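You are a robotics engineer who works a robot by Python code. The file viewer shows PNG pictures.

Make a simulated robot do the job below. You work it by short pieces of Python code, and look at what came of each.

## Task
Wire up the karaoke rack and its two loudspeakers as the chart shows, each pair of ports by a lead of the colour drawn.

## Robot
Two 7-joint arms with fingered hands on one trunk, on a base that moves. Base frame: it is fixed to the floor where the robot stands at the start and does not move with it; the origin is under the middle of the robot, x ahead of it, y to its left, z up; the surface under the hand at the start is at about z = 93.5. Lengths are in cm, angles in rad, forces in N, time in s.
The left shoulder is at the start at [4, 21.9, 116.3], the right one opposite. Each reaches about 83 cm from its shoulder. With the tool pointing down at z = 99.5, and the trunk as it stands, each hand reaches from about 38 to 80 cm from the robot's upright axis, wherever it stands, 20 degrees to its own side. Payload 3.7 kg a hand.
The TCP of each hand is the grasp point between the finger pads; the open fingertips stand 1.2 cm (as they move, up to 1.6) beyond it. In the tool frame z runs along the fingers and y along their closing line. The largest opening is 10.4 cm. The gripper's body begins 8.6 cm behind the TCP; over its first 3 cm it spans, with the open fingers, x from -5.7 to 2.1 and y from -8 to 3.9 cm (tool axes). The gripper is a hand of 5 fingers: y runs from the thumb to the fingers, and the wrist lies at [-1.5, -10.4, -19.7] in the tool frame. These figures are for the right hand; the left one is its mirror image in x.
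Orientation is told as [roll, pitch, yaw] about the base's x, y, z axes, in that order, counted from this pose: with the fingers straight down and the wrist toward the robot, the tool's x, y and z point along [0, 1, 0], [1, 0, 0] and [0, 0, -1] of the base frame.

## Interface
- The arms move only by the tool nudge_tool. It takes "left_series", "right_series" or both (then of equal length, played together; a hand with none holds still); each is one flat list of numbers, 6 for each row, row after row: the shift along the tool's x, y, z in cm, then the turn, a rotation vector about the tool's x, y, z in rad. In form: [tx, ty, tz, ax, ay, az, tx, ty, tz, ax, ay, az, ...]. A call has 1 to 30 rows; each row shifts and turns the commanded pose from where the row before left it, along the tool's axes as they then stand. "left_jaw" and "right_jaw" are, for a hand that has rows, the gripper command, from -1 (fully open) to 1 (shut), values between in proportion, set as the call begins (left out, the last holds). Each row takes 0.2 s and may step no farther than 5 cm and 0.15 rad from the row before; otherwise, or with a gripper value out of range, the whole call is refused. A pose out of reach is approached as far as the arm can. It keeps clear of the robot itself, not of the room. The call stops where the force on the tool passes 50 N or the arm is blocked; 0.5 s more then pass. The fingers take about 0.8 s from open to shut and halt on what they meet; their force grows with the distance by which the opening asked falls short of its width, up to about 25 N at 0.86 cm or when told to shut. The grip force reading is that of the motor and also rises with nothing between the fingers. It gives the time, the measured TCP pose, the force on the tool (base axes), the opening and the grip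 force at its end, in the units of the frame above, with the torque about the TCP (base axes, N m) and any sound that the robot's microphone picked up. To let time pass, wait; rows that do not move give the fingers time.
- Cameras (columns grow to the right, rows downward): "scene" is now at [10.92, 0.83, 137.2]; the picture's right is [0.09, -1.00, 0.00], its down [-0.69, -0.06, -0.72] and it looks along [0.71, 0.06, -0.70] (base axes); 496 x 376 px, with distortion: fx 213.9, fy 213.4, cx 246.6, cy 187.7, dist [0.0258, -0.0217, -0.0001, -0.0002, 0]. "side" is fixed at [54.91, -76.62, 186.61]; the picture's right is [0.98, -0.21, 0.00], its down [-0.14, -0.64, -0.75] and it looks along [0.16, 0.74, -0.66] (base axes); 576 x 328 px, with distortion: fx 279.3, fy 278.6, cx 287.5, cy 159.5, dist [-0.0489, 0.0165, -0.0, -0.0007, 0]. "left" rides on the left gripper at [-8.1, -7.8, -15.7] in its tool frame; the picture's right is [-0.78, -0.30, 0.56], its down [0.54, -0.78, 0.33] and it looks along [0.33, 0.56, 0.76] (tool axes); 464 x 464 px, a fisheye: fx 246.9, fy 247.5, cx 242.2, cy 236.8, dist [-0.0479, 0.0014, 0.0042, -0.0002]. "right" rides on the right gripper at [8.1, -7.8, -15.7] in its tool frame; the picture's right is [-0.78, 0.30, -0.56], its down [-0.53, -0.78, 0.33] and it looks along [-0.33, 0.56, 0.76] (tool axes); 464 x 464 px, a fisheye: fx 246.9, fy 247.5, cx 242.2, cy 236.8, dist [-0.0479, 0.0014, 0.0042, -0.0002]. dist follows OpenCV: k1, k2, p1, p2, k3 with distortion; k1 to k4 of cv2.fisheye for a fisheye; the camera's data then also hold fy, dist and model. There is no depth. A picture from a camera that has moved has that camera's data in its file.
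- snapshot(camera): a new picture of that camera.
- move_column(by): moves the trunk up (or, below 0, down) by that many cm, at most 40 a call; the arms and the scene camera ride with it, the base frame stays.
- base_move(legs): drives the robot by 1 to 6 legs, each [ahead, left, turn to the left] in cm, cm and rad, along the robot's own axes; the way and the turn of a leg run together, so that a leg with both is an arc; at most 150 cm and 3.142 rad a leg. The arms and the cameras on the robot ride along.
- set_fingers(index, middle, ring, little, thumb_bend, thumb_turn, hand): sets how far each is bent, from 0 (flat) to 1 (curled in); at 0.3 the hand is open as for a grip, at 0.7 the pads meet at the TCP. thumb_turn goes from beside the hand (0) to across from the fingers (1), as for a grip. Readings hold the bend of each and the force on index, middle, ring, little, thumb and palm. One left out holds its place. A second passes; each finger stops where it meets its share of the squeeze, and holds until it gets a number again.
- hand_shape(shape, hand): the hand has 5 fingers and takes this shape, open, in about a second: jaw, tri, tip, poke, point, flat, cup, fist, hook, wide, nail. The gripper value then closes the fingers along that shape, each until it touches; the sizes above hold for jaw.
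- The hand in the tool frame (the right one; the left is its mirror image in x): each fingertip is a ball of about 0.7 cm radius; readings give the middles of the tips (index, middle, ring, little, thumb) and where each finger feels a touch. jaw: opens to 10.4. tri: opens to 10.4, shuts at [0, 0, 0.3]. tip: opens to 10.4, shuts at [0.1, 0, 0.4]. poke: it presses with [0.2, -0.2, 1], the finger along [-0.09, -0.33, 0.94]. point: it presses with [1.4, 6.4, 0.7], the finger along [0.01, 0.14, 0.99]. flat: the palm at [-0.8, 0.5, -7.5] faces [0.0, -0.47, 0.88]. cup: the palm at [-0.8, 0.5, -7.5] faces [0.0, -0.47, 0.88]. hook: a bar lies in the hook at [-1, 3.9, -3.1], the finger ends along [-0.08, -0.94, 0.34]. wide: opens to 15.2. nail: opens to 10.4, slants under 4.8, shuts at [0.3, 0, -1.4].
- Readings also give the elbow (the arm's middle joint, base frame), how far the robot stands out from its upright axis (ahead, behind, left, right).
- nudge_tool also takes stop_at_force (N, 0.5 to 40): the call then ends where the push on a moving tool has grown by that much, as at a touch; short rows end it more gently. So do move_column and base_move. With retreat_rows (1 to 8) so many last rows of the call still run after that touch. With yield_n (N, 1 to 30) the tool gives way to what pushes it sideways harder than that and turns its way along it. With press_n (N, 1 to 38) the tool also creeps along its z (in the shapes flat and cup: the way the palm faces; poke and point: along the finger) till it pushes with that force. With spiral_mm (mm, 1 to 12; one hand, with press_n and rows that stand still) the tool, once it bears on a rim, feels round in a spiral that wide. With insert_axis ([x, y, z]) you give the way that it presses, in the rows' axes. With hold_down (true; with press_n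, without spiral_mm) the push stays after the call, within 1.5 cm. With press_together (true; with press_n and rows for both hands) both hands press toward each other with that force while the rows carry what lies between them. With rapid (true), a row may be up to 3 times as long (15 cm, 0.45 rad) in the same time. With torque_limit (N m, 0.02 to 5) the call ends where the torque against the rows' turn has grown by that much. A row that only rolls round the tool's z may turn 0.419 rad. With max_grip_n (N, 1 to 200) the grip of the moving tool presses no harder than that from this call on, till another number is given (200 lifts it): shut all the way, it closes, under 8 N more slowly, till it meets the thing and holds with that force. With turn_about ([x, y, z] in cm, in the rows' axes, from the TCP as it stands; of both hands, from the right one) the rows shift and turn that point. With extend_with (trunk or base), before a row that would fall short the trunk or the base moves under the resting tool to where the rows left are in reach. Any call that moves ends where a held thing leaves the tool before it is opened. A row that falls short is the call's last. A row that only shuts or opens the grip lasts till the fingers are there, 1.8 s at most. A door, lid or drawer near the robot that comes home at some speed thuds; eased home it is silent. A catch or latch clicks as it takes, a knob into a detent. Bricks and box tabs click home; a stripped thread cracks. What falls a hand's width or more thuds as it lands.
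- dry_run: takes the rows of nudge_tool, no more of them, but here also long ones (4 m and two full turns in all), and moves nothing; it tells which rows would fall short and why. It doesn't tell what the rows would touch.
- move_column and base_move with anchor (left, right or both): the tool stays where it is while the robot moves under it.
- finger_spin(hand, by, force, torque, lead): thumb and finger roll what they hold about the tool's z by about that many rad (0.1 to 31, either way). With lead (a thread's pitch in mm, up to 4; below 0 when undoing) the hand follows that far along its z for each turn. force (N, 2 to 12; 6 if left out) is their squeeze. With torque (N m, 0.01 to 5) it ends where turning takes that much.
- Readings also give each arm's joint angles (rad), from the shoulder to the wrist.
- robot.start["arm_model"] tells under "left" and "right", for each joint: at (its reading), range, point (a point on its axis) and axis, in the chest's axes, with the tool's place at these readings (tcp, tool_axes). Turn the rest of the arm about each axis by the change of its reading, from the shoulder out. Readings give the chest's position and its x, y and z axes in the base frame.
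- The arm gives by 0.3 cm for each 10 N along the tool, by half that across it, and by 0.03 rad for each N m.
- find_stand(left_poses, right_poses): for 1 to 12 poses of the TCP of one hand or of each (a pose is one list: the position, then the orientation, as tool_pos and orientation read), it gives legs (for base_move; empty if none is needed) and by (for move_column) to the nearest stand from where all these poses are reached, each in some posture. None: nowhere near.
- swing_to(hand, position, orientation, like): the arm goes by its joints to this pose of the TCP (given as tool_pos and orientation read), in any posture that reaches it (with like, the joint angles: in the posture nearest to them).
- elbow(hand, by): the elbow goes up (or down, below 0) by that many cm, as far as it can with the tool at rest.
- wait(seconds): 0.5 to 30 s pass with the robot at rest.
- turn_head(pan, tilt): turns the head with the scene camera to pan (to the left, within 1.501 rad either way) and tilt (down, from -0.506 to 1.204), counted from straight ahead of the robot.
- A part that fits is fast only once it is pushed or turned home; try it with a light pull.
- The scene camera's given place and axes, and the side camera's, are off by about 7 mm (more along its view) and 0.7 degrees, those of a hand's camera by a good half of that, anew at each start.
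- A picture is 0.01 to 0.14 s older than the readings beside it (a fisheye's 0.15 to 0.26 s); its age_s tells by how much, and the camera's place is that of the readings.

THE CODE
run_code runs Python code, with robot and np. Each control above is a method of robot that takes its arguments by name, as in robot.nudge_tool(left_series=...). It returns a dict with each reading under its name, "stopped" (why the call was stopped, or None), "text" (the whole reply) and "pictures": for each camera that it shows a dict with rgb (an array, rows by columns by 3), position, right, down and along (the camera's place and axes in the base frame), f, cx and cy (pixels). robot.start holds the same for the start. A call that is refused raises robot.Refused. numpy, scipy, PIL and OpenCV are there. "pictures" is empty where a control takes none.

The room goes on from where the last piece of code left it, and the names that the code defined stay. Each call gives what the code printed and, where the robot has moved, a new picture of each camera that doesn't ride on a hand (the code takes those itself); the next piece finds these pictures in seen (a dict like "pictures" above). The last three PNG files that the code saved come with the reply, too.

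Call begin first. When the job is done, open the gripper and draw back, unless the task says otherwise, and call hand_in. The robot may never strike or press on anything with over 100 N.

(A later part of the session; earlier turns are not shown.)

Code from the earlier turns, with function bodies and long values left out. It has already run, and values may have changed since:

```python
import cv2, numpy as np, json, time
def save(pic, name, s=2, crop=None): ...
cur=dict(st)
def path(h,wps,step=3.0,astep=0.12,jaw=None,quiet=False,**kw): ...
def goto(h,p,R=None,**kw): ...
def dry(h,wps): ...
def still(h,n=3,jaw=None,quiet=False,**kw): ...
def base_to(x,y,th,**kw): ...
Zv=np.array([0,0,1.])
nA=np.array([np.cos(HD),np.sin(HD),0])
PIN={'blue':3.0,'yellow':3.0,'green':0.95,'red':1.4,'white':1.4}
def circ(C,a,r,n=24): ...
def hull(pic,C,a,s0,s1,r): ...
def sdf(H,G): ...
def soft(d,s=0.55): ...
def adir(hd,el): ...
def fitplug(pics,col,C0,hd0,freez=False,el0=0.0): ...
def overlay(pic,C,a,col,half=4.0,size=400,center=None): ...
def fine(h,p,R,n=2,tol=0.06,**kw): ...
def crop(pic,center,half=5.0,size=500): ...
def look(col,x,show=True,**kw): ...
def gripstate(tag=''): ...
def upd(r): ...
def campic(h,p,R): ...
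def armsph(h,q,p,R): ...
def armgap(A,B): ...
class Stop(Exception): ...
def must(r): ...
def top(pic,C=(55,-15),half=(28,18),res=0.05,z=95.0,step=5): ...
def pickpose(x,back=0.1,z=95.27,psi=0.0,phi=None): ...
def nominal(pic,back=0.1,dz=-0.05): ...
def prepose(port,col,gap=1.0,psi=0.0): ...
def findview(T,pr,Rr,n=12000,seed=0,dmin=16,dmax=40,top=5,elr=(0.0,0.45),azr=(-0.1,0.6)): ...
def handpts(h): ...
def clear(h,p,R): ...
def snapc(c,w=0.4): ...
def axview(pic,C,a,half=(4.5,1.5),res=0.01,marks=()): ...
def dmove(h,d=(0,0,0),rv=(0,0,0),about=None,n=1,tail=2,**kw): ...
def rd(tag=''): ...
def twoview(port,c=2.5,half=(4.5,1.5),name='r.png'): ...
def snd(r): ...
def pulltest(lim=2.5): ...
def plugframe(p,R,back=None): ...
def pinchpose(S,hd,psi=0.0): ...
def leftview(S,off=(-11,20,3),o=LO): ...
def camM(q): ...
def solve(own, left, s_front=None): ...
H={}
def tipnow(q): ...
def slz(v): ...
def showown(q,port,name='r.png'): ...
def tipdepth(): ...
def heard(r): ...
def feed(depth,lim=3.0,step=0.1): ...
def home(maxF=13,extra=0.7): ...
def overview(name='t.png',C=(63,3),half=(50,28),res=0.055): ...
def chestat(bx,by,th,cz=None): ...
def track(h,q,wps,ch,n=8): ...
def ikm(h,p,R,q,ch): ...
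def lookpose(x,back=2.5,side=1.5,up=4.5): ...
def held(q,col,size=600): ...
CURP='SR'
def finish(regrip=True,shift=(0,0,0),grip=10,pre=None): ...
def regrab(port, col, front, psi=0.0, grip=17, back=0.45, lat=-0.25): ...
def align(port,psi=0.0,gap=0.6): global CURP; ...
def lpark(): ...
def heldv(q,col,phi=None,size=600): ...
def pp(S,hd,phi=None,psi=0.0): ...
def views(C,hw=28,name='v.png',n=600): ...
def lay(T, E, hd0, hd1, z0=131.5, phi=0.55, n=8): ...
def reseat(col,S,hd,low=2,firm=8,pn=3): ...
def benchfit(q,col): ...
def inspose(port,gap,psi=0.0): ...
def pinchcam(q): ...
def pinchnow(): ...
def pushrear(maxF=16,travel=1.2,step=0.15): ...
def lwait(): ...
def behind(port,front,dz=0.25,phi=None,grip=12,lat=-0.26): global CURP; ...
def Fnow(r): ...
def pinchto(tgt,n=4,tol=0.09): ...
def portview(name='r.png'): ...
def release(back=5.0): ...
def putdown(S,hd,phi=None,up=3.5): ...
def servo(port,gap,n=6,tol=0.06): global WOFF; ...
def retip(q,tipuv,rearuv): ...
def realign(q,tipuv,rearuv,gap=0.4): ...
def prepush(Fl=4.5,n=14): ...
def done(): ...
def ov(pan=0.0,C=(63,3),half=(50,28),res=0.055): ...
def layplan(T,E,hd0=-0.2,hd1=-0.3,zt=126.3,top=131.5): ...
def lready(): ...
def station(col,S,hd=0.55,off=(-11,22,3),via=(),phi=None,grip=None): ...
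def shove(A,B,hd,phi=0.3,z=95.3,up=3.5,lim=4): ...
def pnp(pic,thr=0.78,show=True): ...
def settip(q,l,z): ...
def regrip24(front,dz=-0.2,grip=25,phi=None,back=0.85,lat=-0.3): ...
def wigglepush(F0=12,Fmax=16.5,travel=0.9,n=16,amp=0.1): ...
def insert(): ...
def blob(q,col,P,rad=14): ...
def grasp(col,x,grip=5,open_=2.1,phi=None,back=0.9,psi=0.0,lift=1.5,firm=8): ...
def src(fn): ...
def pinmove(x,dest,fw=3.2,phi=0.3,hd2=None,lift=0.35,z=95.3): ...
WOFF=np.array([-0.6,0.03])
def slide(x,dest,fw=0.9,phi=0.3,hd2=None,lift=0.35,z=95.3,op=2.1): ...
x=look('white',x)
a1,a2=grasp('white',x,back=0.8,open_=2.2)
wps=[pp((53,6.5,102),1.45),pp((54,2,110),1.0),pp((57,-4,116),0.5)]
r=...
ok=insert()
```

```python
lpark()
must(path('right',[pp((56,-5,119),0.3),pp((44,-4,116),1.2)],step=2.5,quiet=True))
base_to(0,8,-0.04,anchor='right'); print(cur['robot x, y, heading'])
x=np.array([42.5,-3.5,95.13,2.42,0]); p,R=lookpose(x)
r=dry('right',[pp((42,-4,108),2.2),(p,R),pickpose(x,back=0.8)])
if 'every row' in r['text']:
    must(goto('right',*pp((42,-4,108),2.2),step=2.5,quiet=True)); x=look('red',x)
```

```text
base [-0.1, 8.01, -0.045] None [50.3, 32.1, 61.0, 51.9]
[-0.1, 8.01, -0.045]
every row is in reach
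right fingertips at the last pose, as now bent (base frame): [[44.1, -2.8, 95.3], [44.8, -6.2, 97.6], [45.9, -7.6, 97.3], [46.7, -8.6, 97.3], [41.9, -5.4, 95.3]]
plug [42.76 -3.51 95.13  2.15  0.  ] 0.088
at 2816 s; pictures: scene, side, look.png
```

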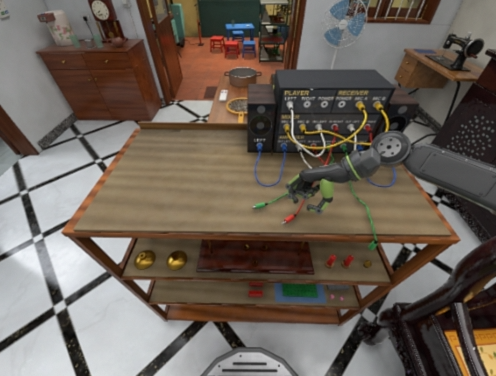

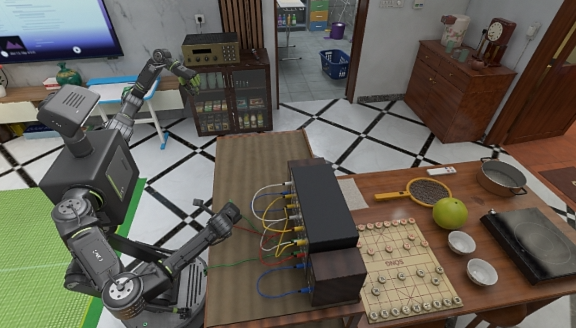

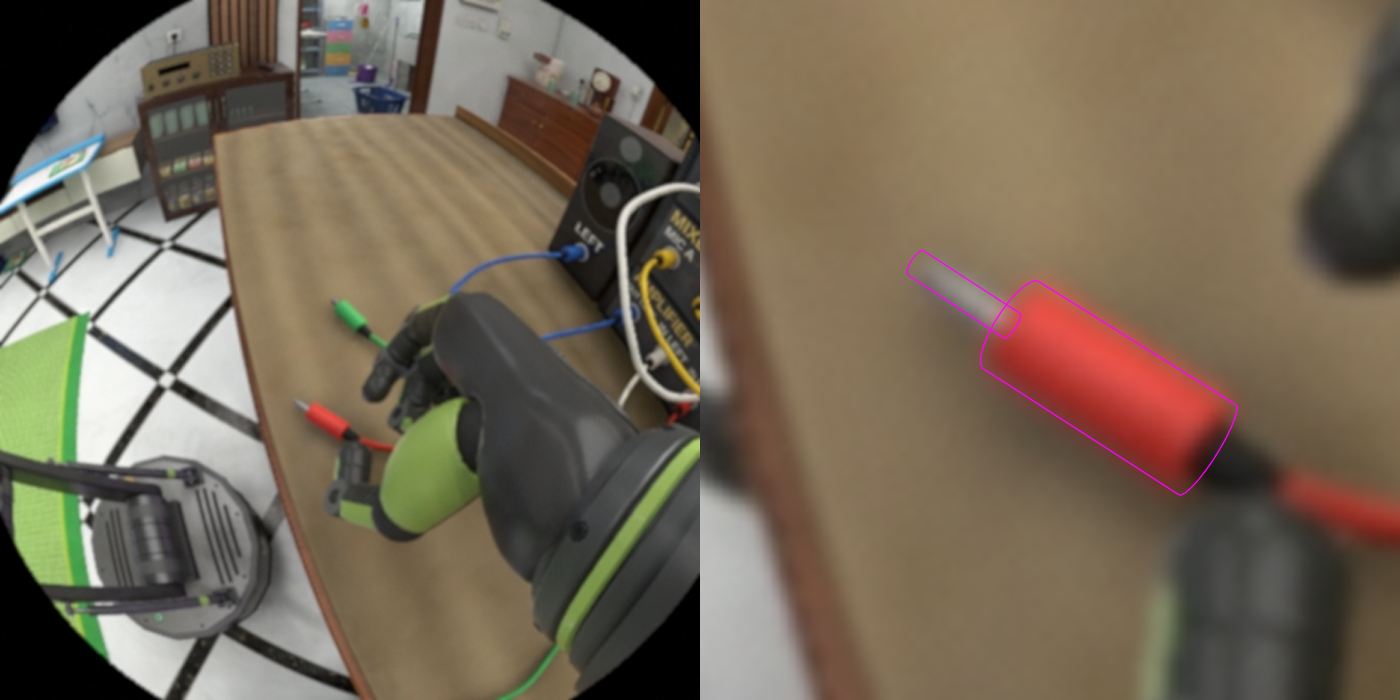

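```python
a1,a2=grasp('red',x,back=0.8,open_=2.2)
save(np.hstack([heldv(a1,'red'),heldv(a2,'red')]),'h.png',1)
wps=[pp((44,-5.5,102),2.0),pp((46,-8,110),1.5),pp((50,-11,116.5),0.9),pp((56,-12,117.5),0.5)]
r=dry('right',wps)
if 'every row' in r['text'] and cur['right_finger_force']>5:
    must(path('right',wps,step=1.0,astep=0.07)); gripstate()
    base_to(4.4,15,-0.04,anchor='right'); print(cur['robot x, y, heading'])
    s,d,r=views((60,-12,106),hw=22)
    lready(); station('red',(57.5,-12,117.5),hd=0.4)
```

```text
down [0.04 0.06 0.46] None
pressed [0.07 0.11 0.07] [0.0, 0.0, 0.1, 0.0, 0.0]
firm w 0.47 g 8.6 ff [8.8, 0.0, 0.0, 0.0, 8.0] idx [ 0.39  0.78 -1.21] th [ 0.3  -1.31 -1.51] touch [[0.28, 0.22, -1.02], [0.35, -0.84, -1.04]] z 93.94 F [0.48, -0.12, 2.17]
lifted w 0.42 g 8.4 ff [8.3, 0.0, 0.0, 0.1, 7.5] idx [ 0.39  0.78 -1.21] th [ 0.3  -1.31 -1.51] touch [[0.28, 0.3, -0.94], [0.2, -0.81, -1.09]] z 95.34 F [-0.11, -0.13, 0.04]
every row is in reach
right fingertips at the last pose, as now bent (base frame): [[56.4, -12.4, 117.5], [52.8, -13.1, 120.7], [51.2, -13.8, 120.4], [50.0, -14.3, 120.2], [55.2, -10.7, 117.6]]
right p [ 56.23 -11.54 115.99] o [0.55, 0.0, -1.065] F [0.3, 0.2, -0.3] w 0.42 g 7.7 el [26.53, -33.45, 127.62] stop None
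 w 0.42 g 7.7 ff [7.9, 0.0, 0.0, 0.0, 7.4] idx [ 0.39  0.78 -1.21] th [ 0.3  -1.31 -1.51] touch [[0.22, 0.26, -0.96], [0.31, -0.72, -1.17]] z 115.99 F [-0.11, -0.13, 0.04]
base [4.25, 15.07, -0.04] None [55.2, 32.3, 61.0, 52.7]
[4.25, 15.07, -0.04]
dist 25.2 M [[0.9, -0.43], [-0.12, 0.99]]
station w 0.42 g 7.9 ff [7.8, 0.0, 0.1, 0.1, 7.3] idx [ 0.39  0.78 -1.21] th [ 0.3  -1.31 -1.51] touch [[0.19, 0.32, -0.92], [0.32, -0.81, -1.06]] z 116.14 F [-0.18, -0.13, -0.22]
at 2845 s; pictures: scene, side, h.png, v.png, insp.png
```

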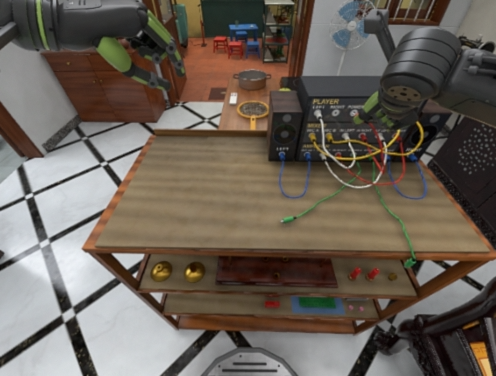

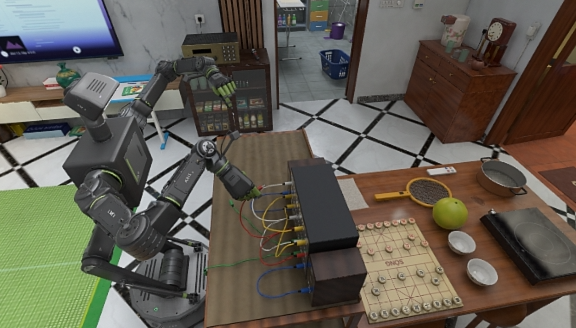

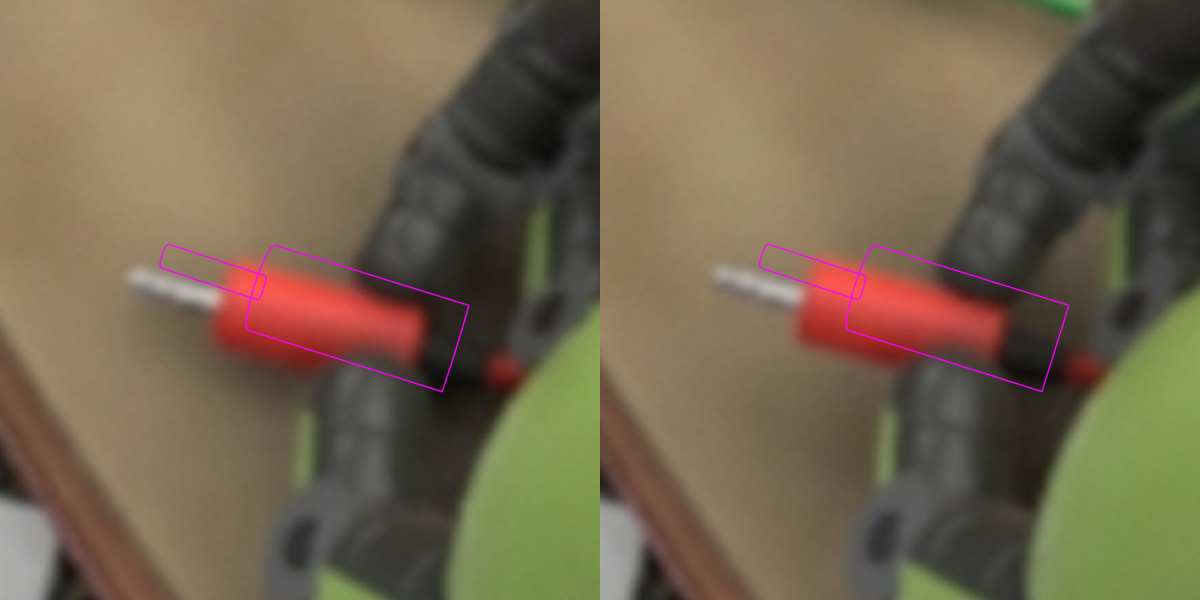

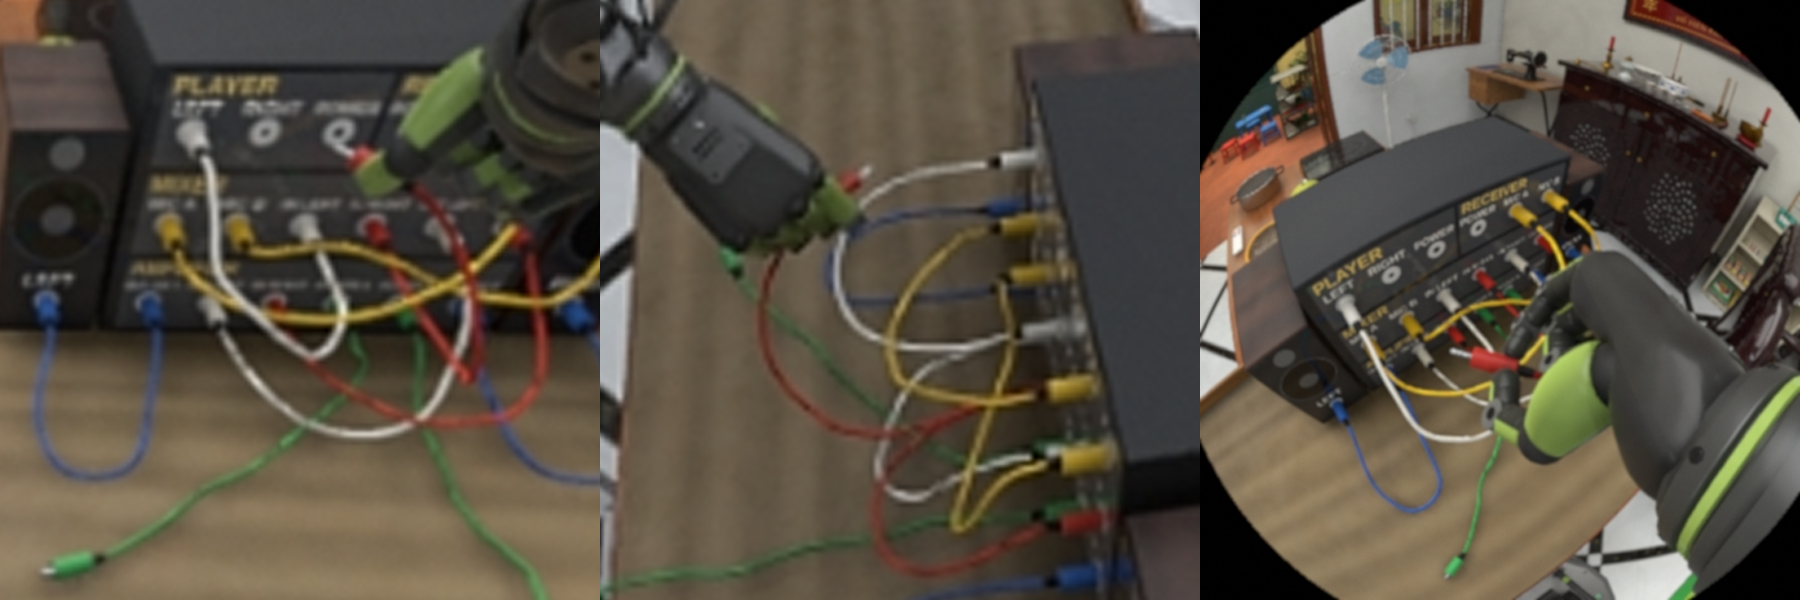

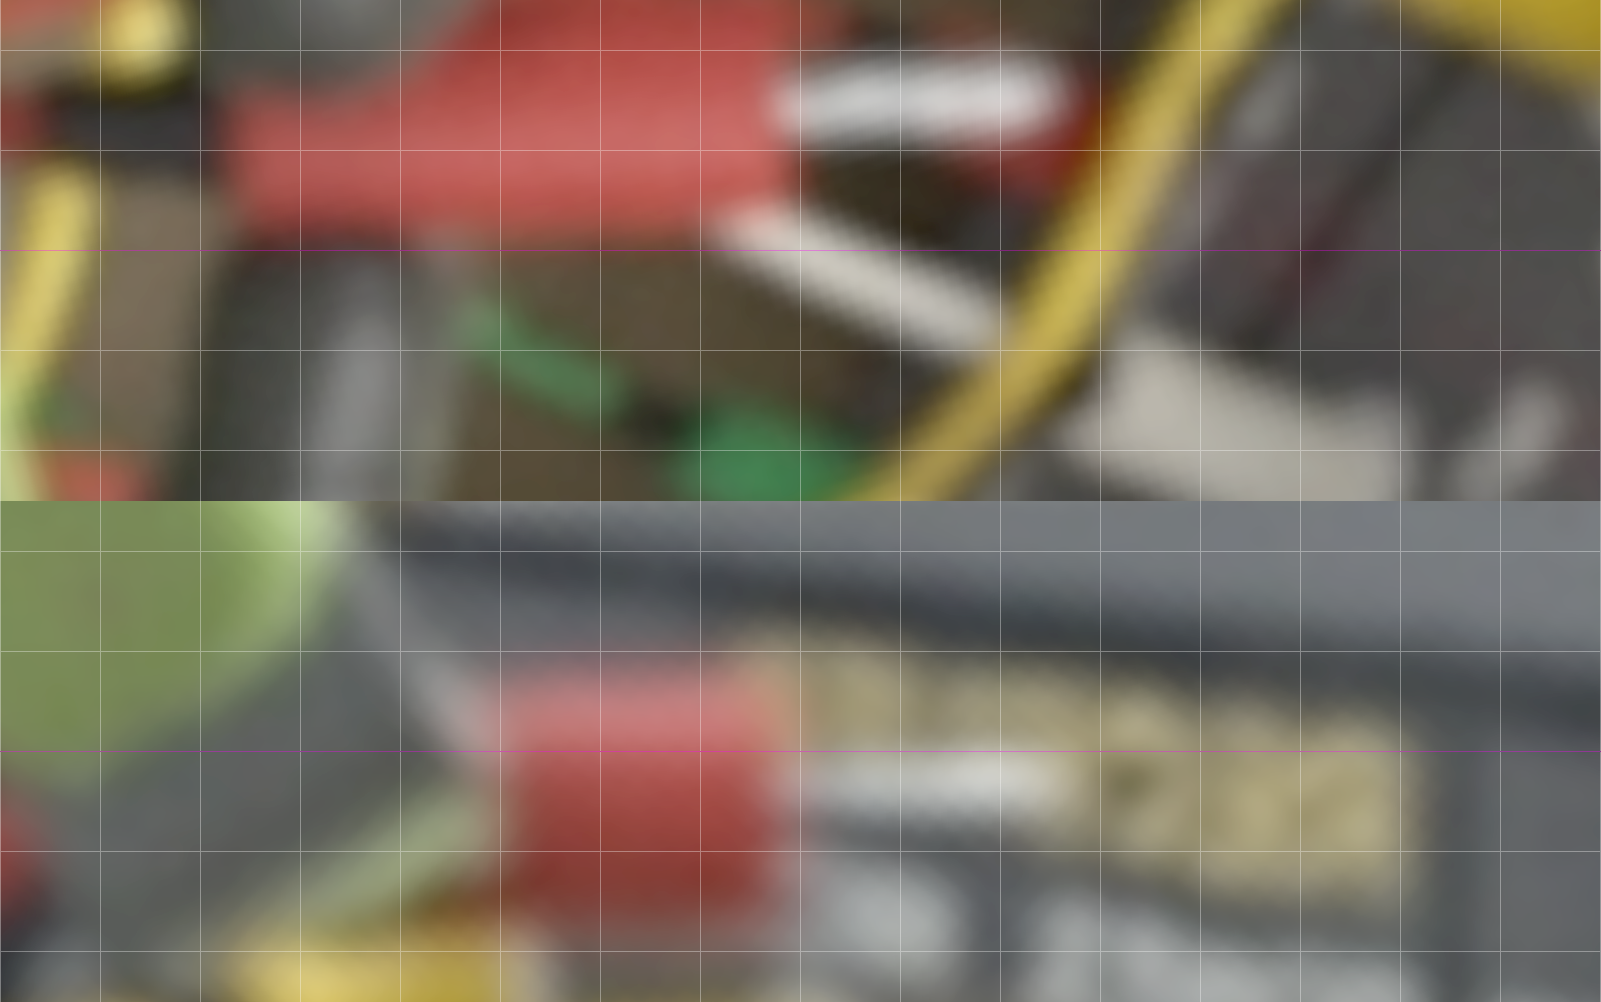

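```python
solve([(510,114),(1065,93)],[(515,805),(1070,793)])
must(goto('right',*pp((60.5,-11,115.5),0.05),step=1.0,astep=0.07,quiet=True))
q,e=align('T2',gap=0.5)
```

```text
in hand: centre [ 0.04  0.66 -0.18] dir [0.998, 0.054, 0.029] tip [ 2.78  0.81 -0.1 ]
clear (0.9, 17.4)
 tip [-1.22 -0.42  0.07] by readings [-1.14 -0.12  0.21] dir [0.005, 0.002] 2
 tip [-0.48  0.01 -0.04] by readings [-0.41  0.31  0.16] dir [0.006, 0.0] 1
 w 0.34 g 7.0 ff [6.8, 0.1, 0.0, 0.0, 6.5] idx [ 0.39  0.78 -1.21] th [ 0.3  -1.31 -1.51] touch [[0.27, 0.32, -1.12], [0.3, -0.78, -1.04]] z 111.29 F [0.33, -0.3, -0.45]
at 2851 s; pictures: scene, side, al.png
```

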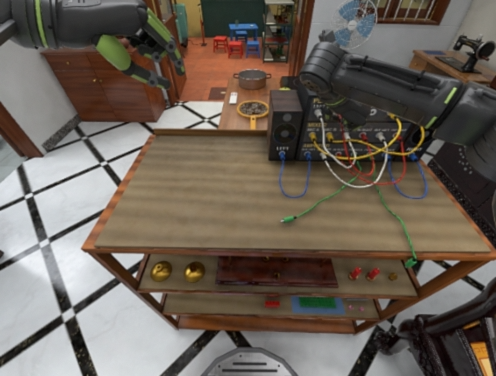

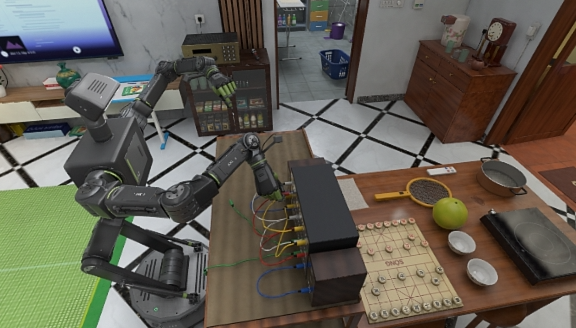

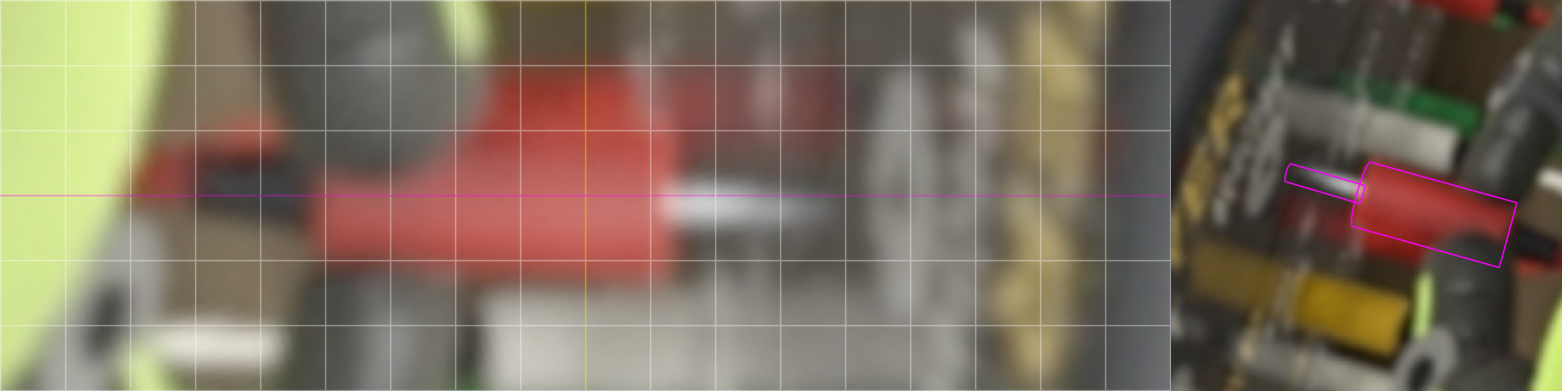

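```python
settip(q,-0.1,-0.04); q,e=servo('T2',0.5,n=2); showown(q,'T2','al.png')
ok=insert(); print(ok)
```

```text
no ports
 tip [-0.38 -0.04 -0.05] by readings [-0.49 -0.08 -0.06] dir [0.006, 0.0] 0
no ports
 tip [-0.59 -0.02 -0.07] by readings [-0.52  0.13 -0.15] dir [0.007, 0.001] 0
 tip [-0.5   0.06 -0.  ] by readings [-0.45  0.12 -0.  ] dir [0.006, -0.001] 1
feed [-0.06  0.06 -0.04] F [-0.82  0.18 -0.08] stopped
did not enter
 w 0.43 g 6.9 ff [7.1, 0.0, 0.0, 0.1, 7.0] idx [ 0.35  0.78 -1.27] th [ 0.38 -1.26 -1.5 ] touch [[0.29, 0.25, -1.07], [0.31, -0.78, -1.22]] z 111.29 F [-0.81, 0.23, -0.08]
no ports
False
at 2857 s; pictures: scene, side, al.png
```

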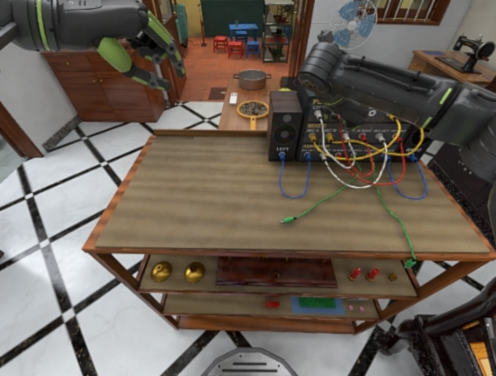

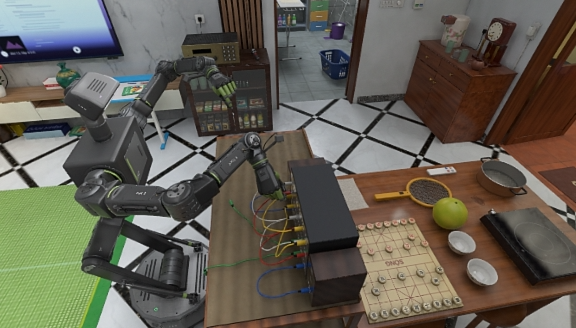

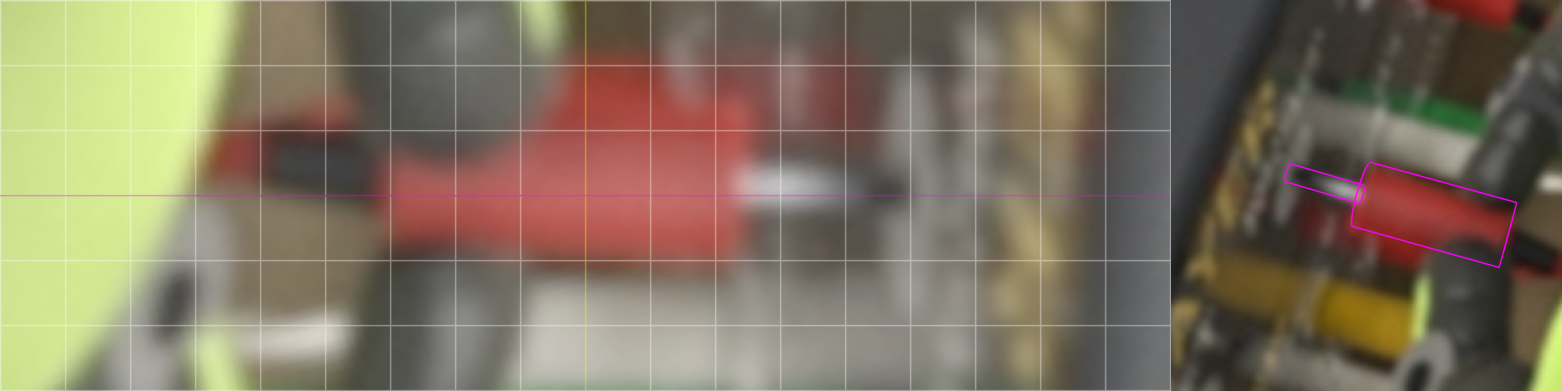

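```python
def probe(dzs=(0,0.18,-0.36,0.54,-0.72),depth=0.55):
    for dz in dzs:
        if dz:
            dmove('right',d=-0.3*nA,n=1,tail=0); dmove('right',d=dz*Zv,n=1,tail=2)
        r=feed(depth,lim=2.5,step=0.07); e=tipdepth()
        if e[0]>0.27: return True
    return False
ok=probe(); gripstate(); q=snapc('right'); showown(q,CURP,'al.png')
```

```text
feed [-0.02 -0.02 -0.01] F [-1.47  0.17 -0.27] stopped
feed [0.03 0.13 0.19] F [-1.81  0.18 -0.33] stopped
feed [ 0.33  0.03 -0.12] F [-2.61 -0.69 -0.48] 
 w 0.4 g 7.6 ff [7.4, 0.0, 0.0, 0.0, 7.0] idx [ 0.38  0.7  -1.28] th [ 0.32 -1.28 -1.45] touch [[0.25, 0.33, -1.0], [0.23, -0.8, -1.13]] z 111.21 F [-2.65, -0.53, -0.48]
no ports
at 2868 s; pictures: scene, side, al.png
```

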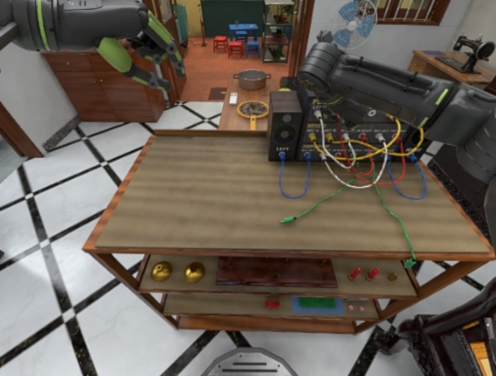

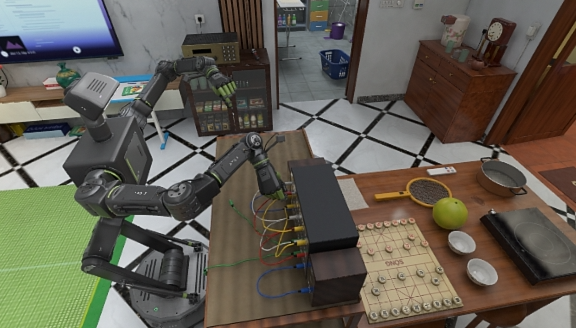

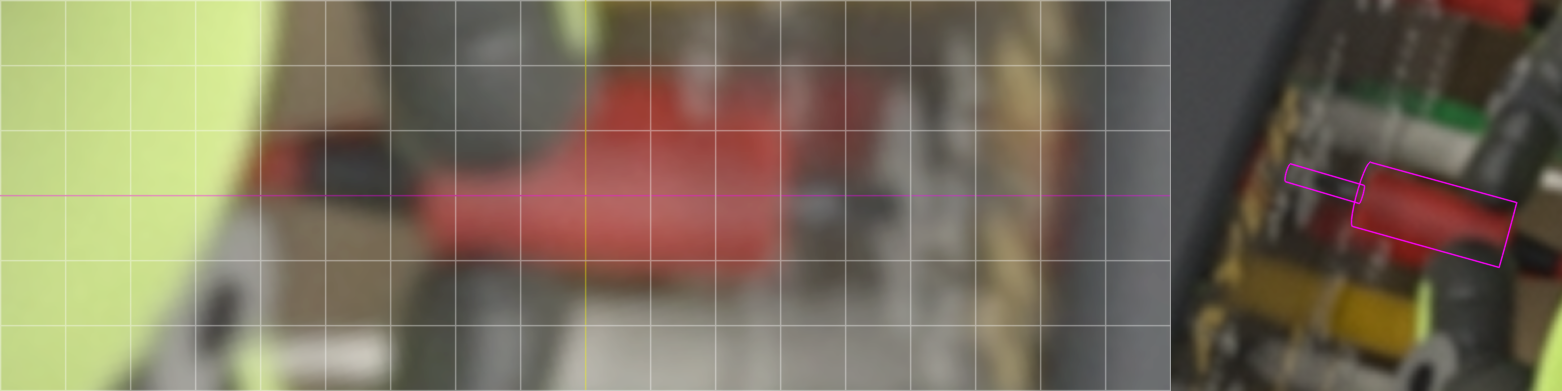

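```python
def finish(dd=0.0):
    col=H['col']; L=PIN[col]
    r=still('right',4,jaw=1,max_grip_n=22,quiet=True); snd(r)
    st=prepush(Fl=5.5); e=tipdepth()+np.array([dd,0,0])
    if st!='snap':
        if e[0]<{0.95:0.42,1.4:0.6,3.0:1.5}[L]: print('too shallow'); gripstate(); portview(); return False
        regrip24(min(e[0]-L-0.08,-0.3)); ok=wigglepush(F0=14,Fmax=18.5,travel=L-e[0]+0.8,n=14)
        if not ok: gripstate(); portview(); return False
    done(); return True
ok=finish(0.15); print(ok)
```

```text
pre [0.55 0.02 0.03] F [-2.5  -0.39 -0.08] g 19.8
  pre [ 0.8   0.21 -0.05] F [-1.54 -0.63  0.42] g 9.2
  pre [ 0.95  0.14 -0.07] F [-2.51  0.53  0.08] g 22.0
  pre [ 0.9   0.04 -0.12] F [-4.69  1.28  0.03] g 22.1
  pre [ 0.93  0.03 -0.09] F [-6.29  0.55  0.14] g 22.2
no ports
  pinch [-2.56 -0.22  0.18] readings [-1.96 -0.21  0.18]
  pinch [-2.42 -0.1  -0.19] readings [-1.78 -0.25 -0.17]
no ports
  pinch [-2.5  -0.44  0.02] readings [-1.9  -0.44  0.02]
  pinch [-2.52 -0.34 -0.02] readings [-1.75 -0.43 -0.  ]
regrip w 0.4 g 14.0 ff [12.7, 0.1, 0.0, 0.0, 12.3] idx [ 0.4   0.82 -1.24] th [ 0.24 -1.32 -1.56] touch [[0.28, 0.29, -1.06], [0.29, -0.85, -1.3]] z 111.0 F [-0.73, 0.36, 0.22]
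   [0.22 0.   0.  ] t 0.02 F [-3.39  0.49  0.44]
   [0.22 0.   0.  ] t -0.13 F [-7.5   0.02 -0.04]
   [0.22 0.   0.  ] t 0.25 F [-10.44   0.04  -0.26]
   [0.14 0.   0.  ] t 0.26 F [-11.68   0.38   0.42]
   [ 0.1 -0.   0. ] t 0.41 F [-12.24   0.36   0.41]
   [ 0.1 -0.   0. ] t 0.46 F [-13.1   -0.13   0.37]
   [0.  0.  0.1] t 0.47 F [-12.29   0.41   0.37]
   SOUND ['heard: snap']
   [ 0.1 -0.   0. ] t 0.65 F [-8.48  0.44 -0.07]
pull s,l,z [-0.59 -0.35 -1.39] rot [-0.003, -0.051, -0.004] F [3.29, 1.42, -0.27] None
open w 1.84 g 0.0 ff [0.0, 0.0, 0.1, 0.0, 0.1] idx [ 0.33  1.65 -1.42] th [ 0.26 -1.66 -1.58] touch [] z 111.05 F [0.04, 0.41, -0.15]
pinch [-7.43 -0.28  2.76] [-6.75 -0.29  2.74] (2, array([-0.67,  0.05]), np.float64(0.13))
True
at 2904 s; pictures: scene, side, r.png
```

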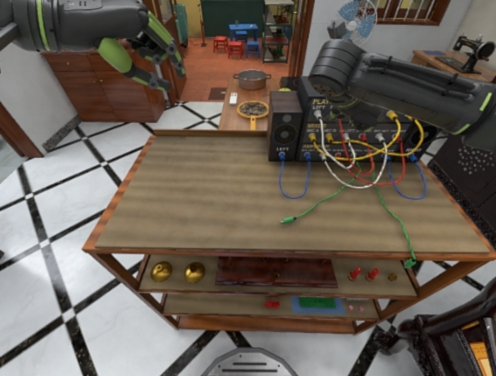

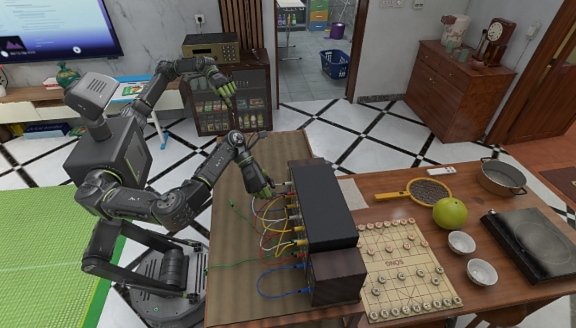

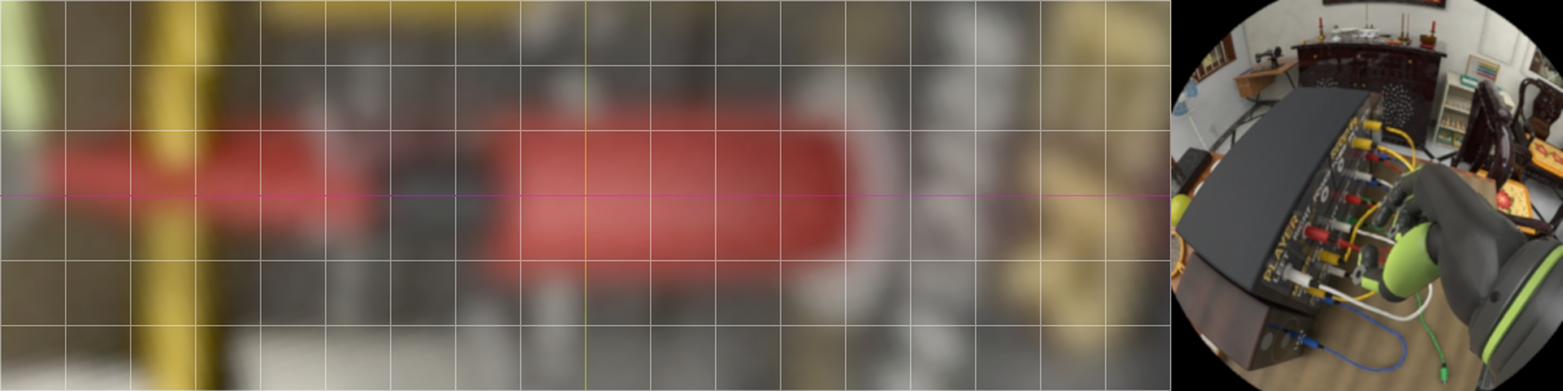

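```python
lpark()
must(path('right',[pp((56,-10,120),0.3),pp((46,-20,120),0.6)],step=2.5,quiet=True))
s,d,r=views((58,-14,103),hw=24)
x=np.array([47.3,3.7,95.13,1.85,0]); p,R=lookpose(x)
r=dry('right',[pp((43,-3,116),1.4),pp((45,2,107),1.8),(p,R),pickpose(x,back=0.8)])
if 'every row' in r['text']:
    must(path('right',[pp((43,-3,116),1.4),pp((45,2,107),1.8)],step=2.5,quiet=True)); x=look('green',x)
```

```text
every row is in reach
right fingertips at the last pose, as now bent (base frame): [[48.9, 3.6, 95.3], [47.7, 0.3, 97.6], [47.8, -1.5, 97.4], [48.0, -2.7, 97.4], [45.7, 2.6, 95.4]]
plug [47.39  3.67 95.13  1.83  0.  ] 0.076
at 2915 s; pictures: scene, side, v.png, look.png
```

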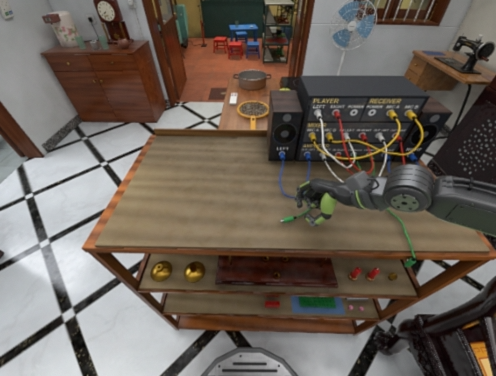

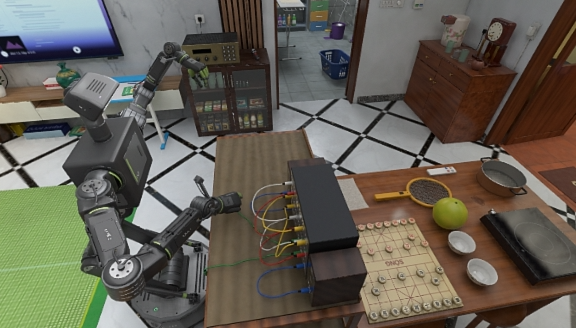

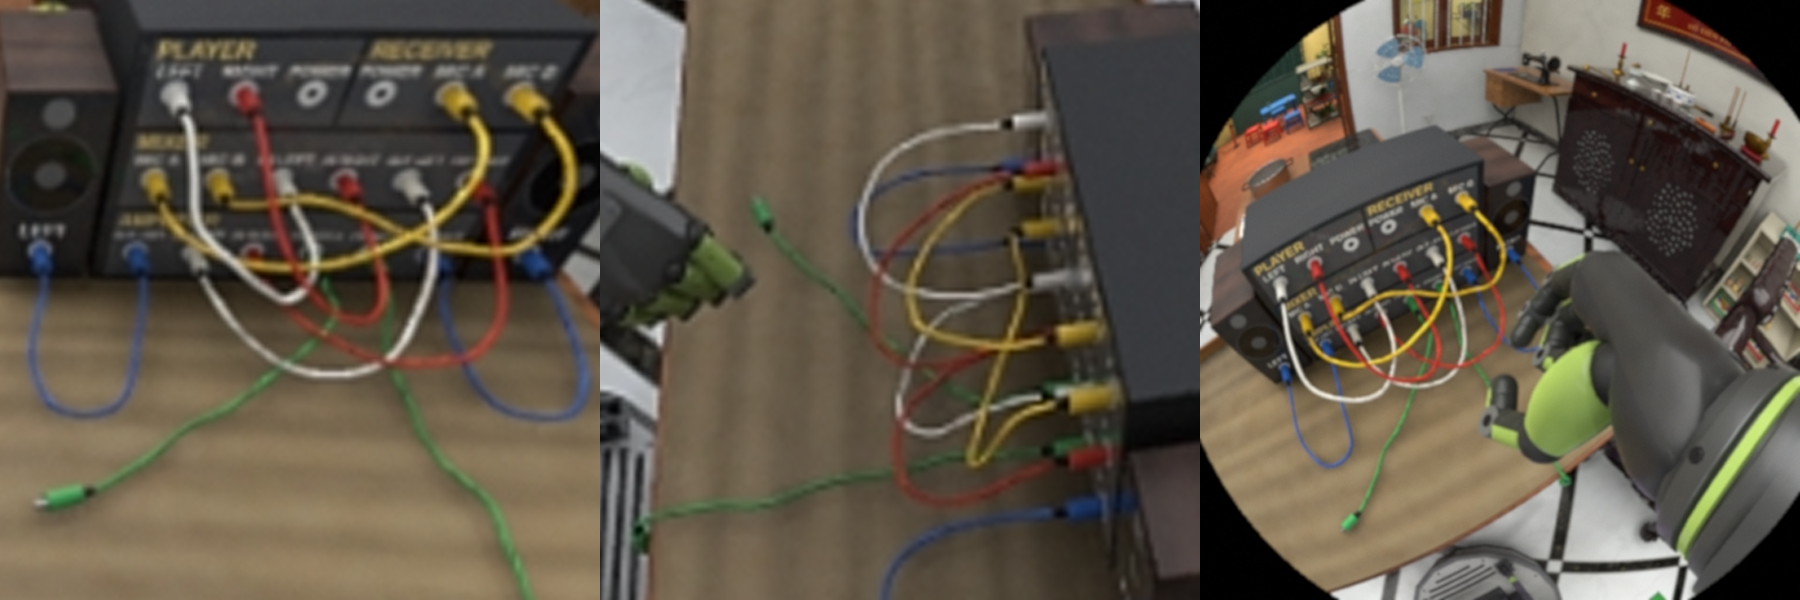

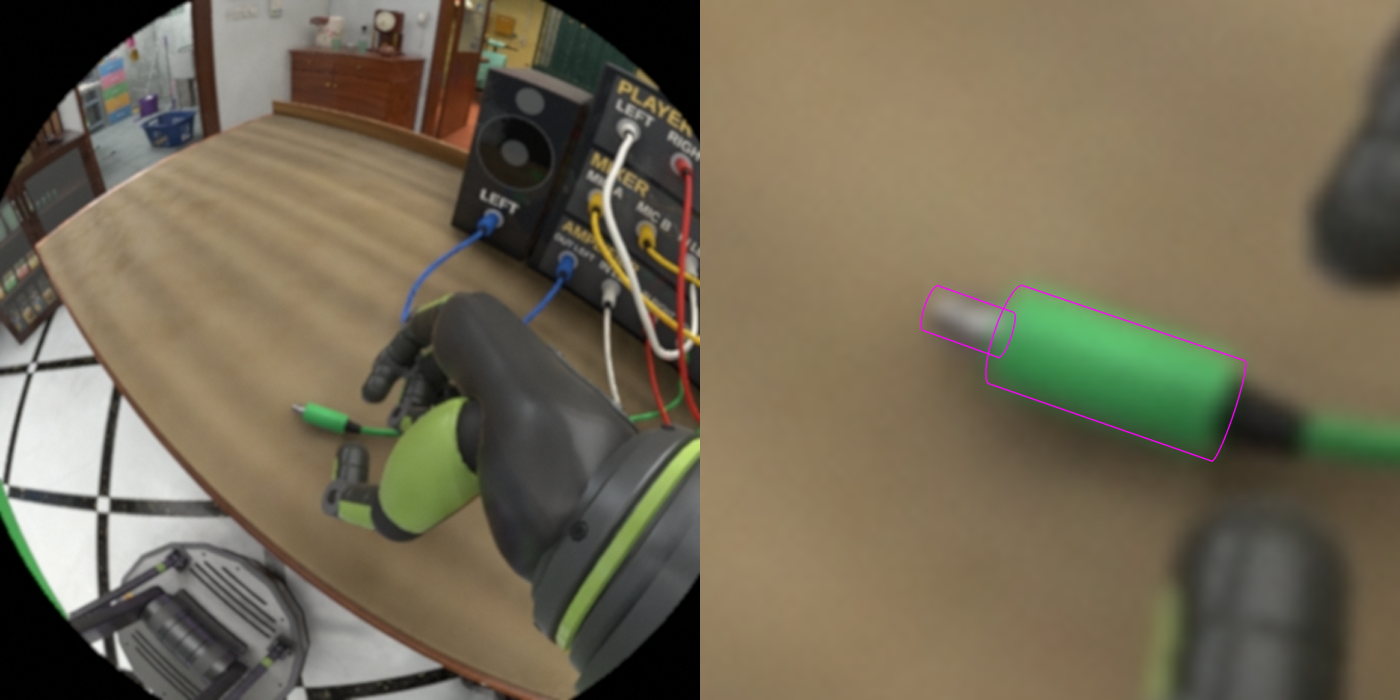

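```python
a1,a2=grasp('green',x,back=0.8,open_=2.2,phi=0.56)
save(np.hstack([heldv(a1,'green'),heldv(a2,'green')]),'h.png',1)
wps=[pp((47.5,0,100.5),1.7),pp((48,-8,106),1.3),pp((51,-15,111.5),0.8),pp((56,-17,114),0.45)]
r=dry('right',wps)
if 'every row' in r['text'] and cur['right_finger_force']>5:
    must(path('right',wps,step=0.9,astep=0.06,stop_at_force=5)); gripstate()
    s,d,r=views((58,-16,105),hw=20)
```

```text
down [-0.04 -0.04  0.39] None
pressed [-0.12 -0.01  0.1 ] [0.1, 0.0, 0.0, 0.0, 0.0]
firm w 0.52 g 8.2 ff [8.4, 0.0, 0.1, 0.0, 8.4] idx [ 0.34  0.82 -1.32] th [ 0.26 -1.28 -1.51] touch [[0.39, 0.39, -1.08], [0.42, -0.7, -1.05]] z 93.78 F [0.24, 0.24, 2.35]
lifted w 0.47 g 8.4 ff [7.9, 0.0, 0.0, 0.1, 7.3] idx [ 0.34  0.82 -1.32] th [ 0.26 -1.28 -1.51] touch [[0.23, 0.28, -1.1], [0.23, -0.84, -1.11]] z 95.25 F [0.01, 0.04, -0.42]
every row is in reach
right fingertips at the last pose, as now bent (base frame): [[56.4, -17.7, 114.0], [52.9, -18.2, 117.3], [51.2, -18.8, 116.9], [50.0, -19.2, 116.7], [55.3, -15.8, 114.1]]
right p [ 56.33 -16.81 112.69] o [0.549, -0.003, -1.122] F [0.0, -0.6, 0.2] w 0.47 g 8.0 el [23.0, -34.64, 122.28] stop None
 w 0.47 g 8.0 ff [7.7, 0.1, 0.1, 0.0, 7.1] idx [ 0.34  0.82 -1.32] th [ 0.26 -1.28 -1.51] touch [[0.29, 0.37, -1.09], [0.3, -0.82, -1.0]] z 112.69 F [0.01, 0.04, -0.42]
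at 2941 s; pictures: scene, side, h.png, v.png
```

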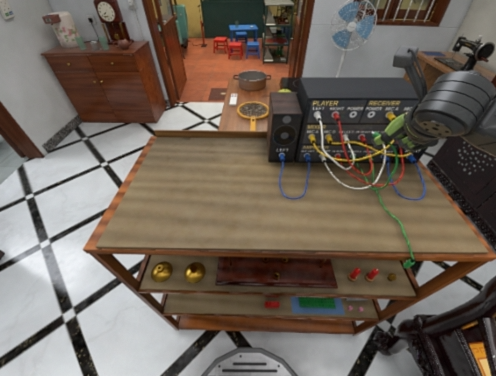

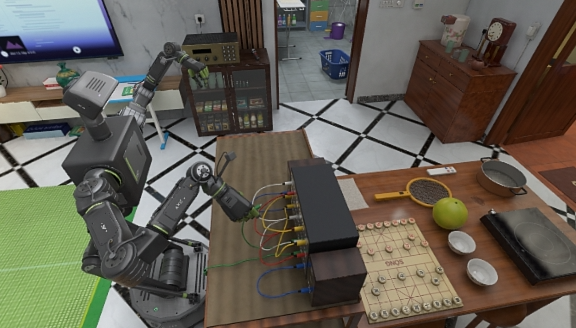

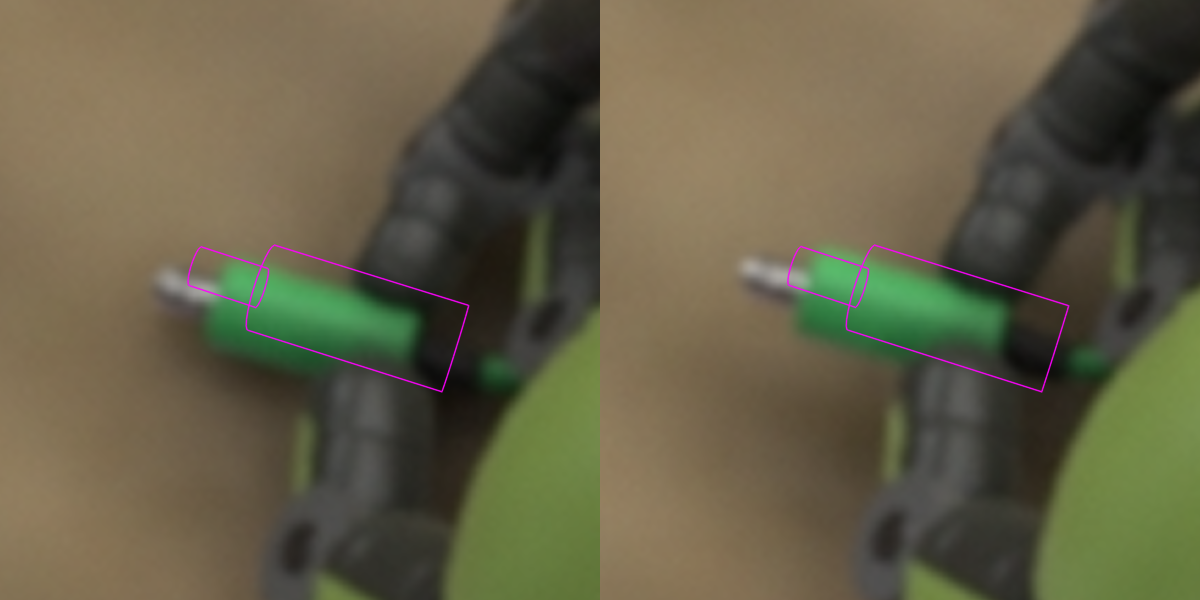

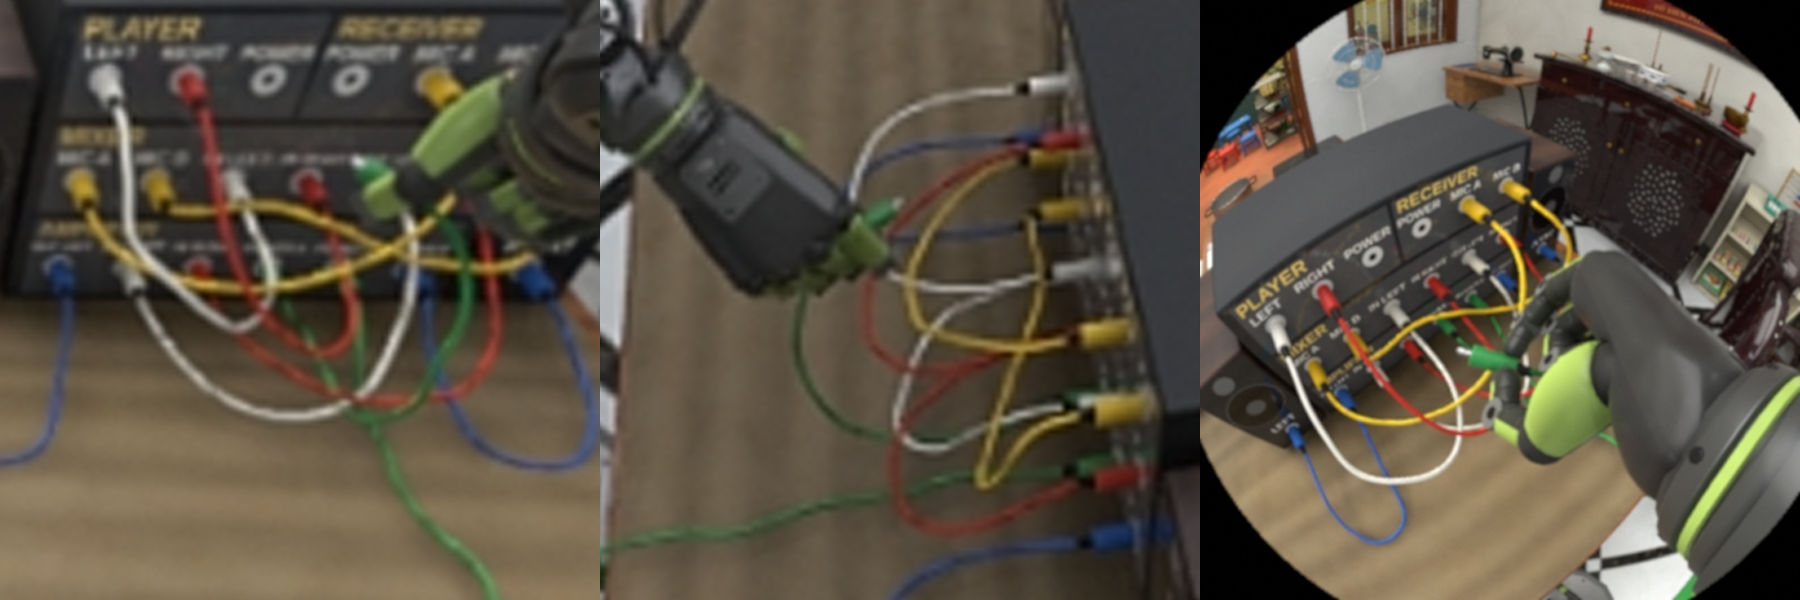

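```python
lready(); station('green',(60,-17.5,114.5),hd=0.4)
q=snapc('right'); print(q.get('pnp'),WOFF)
```

```text
dist 25.2 M [[0.9, -0.44], [-0.13, 0.99]]
station w 0.47 g 8.2 ff [7.6, 0.0, 0.0, 0.0, 7.2] idx [ 0.34  0.82 -1.32] th [ 0.26 -1.28 -1.51] touch [[0.31, 0.31, -1.11], [0.2, -0.83, -1.11]] z 113.12 F [0.07, -0.12, -0.4]
(2, array([-0.61,  0.14]), np.float64(0.15)) [-0.6   0.03]
at 2953 s; pictures: scene, side, insp.png
```

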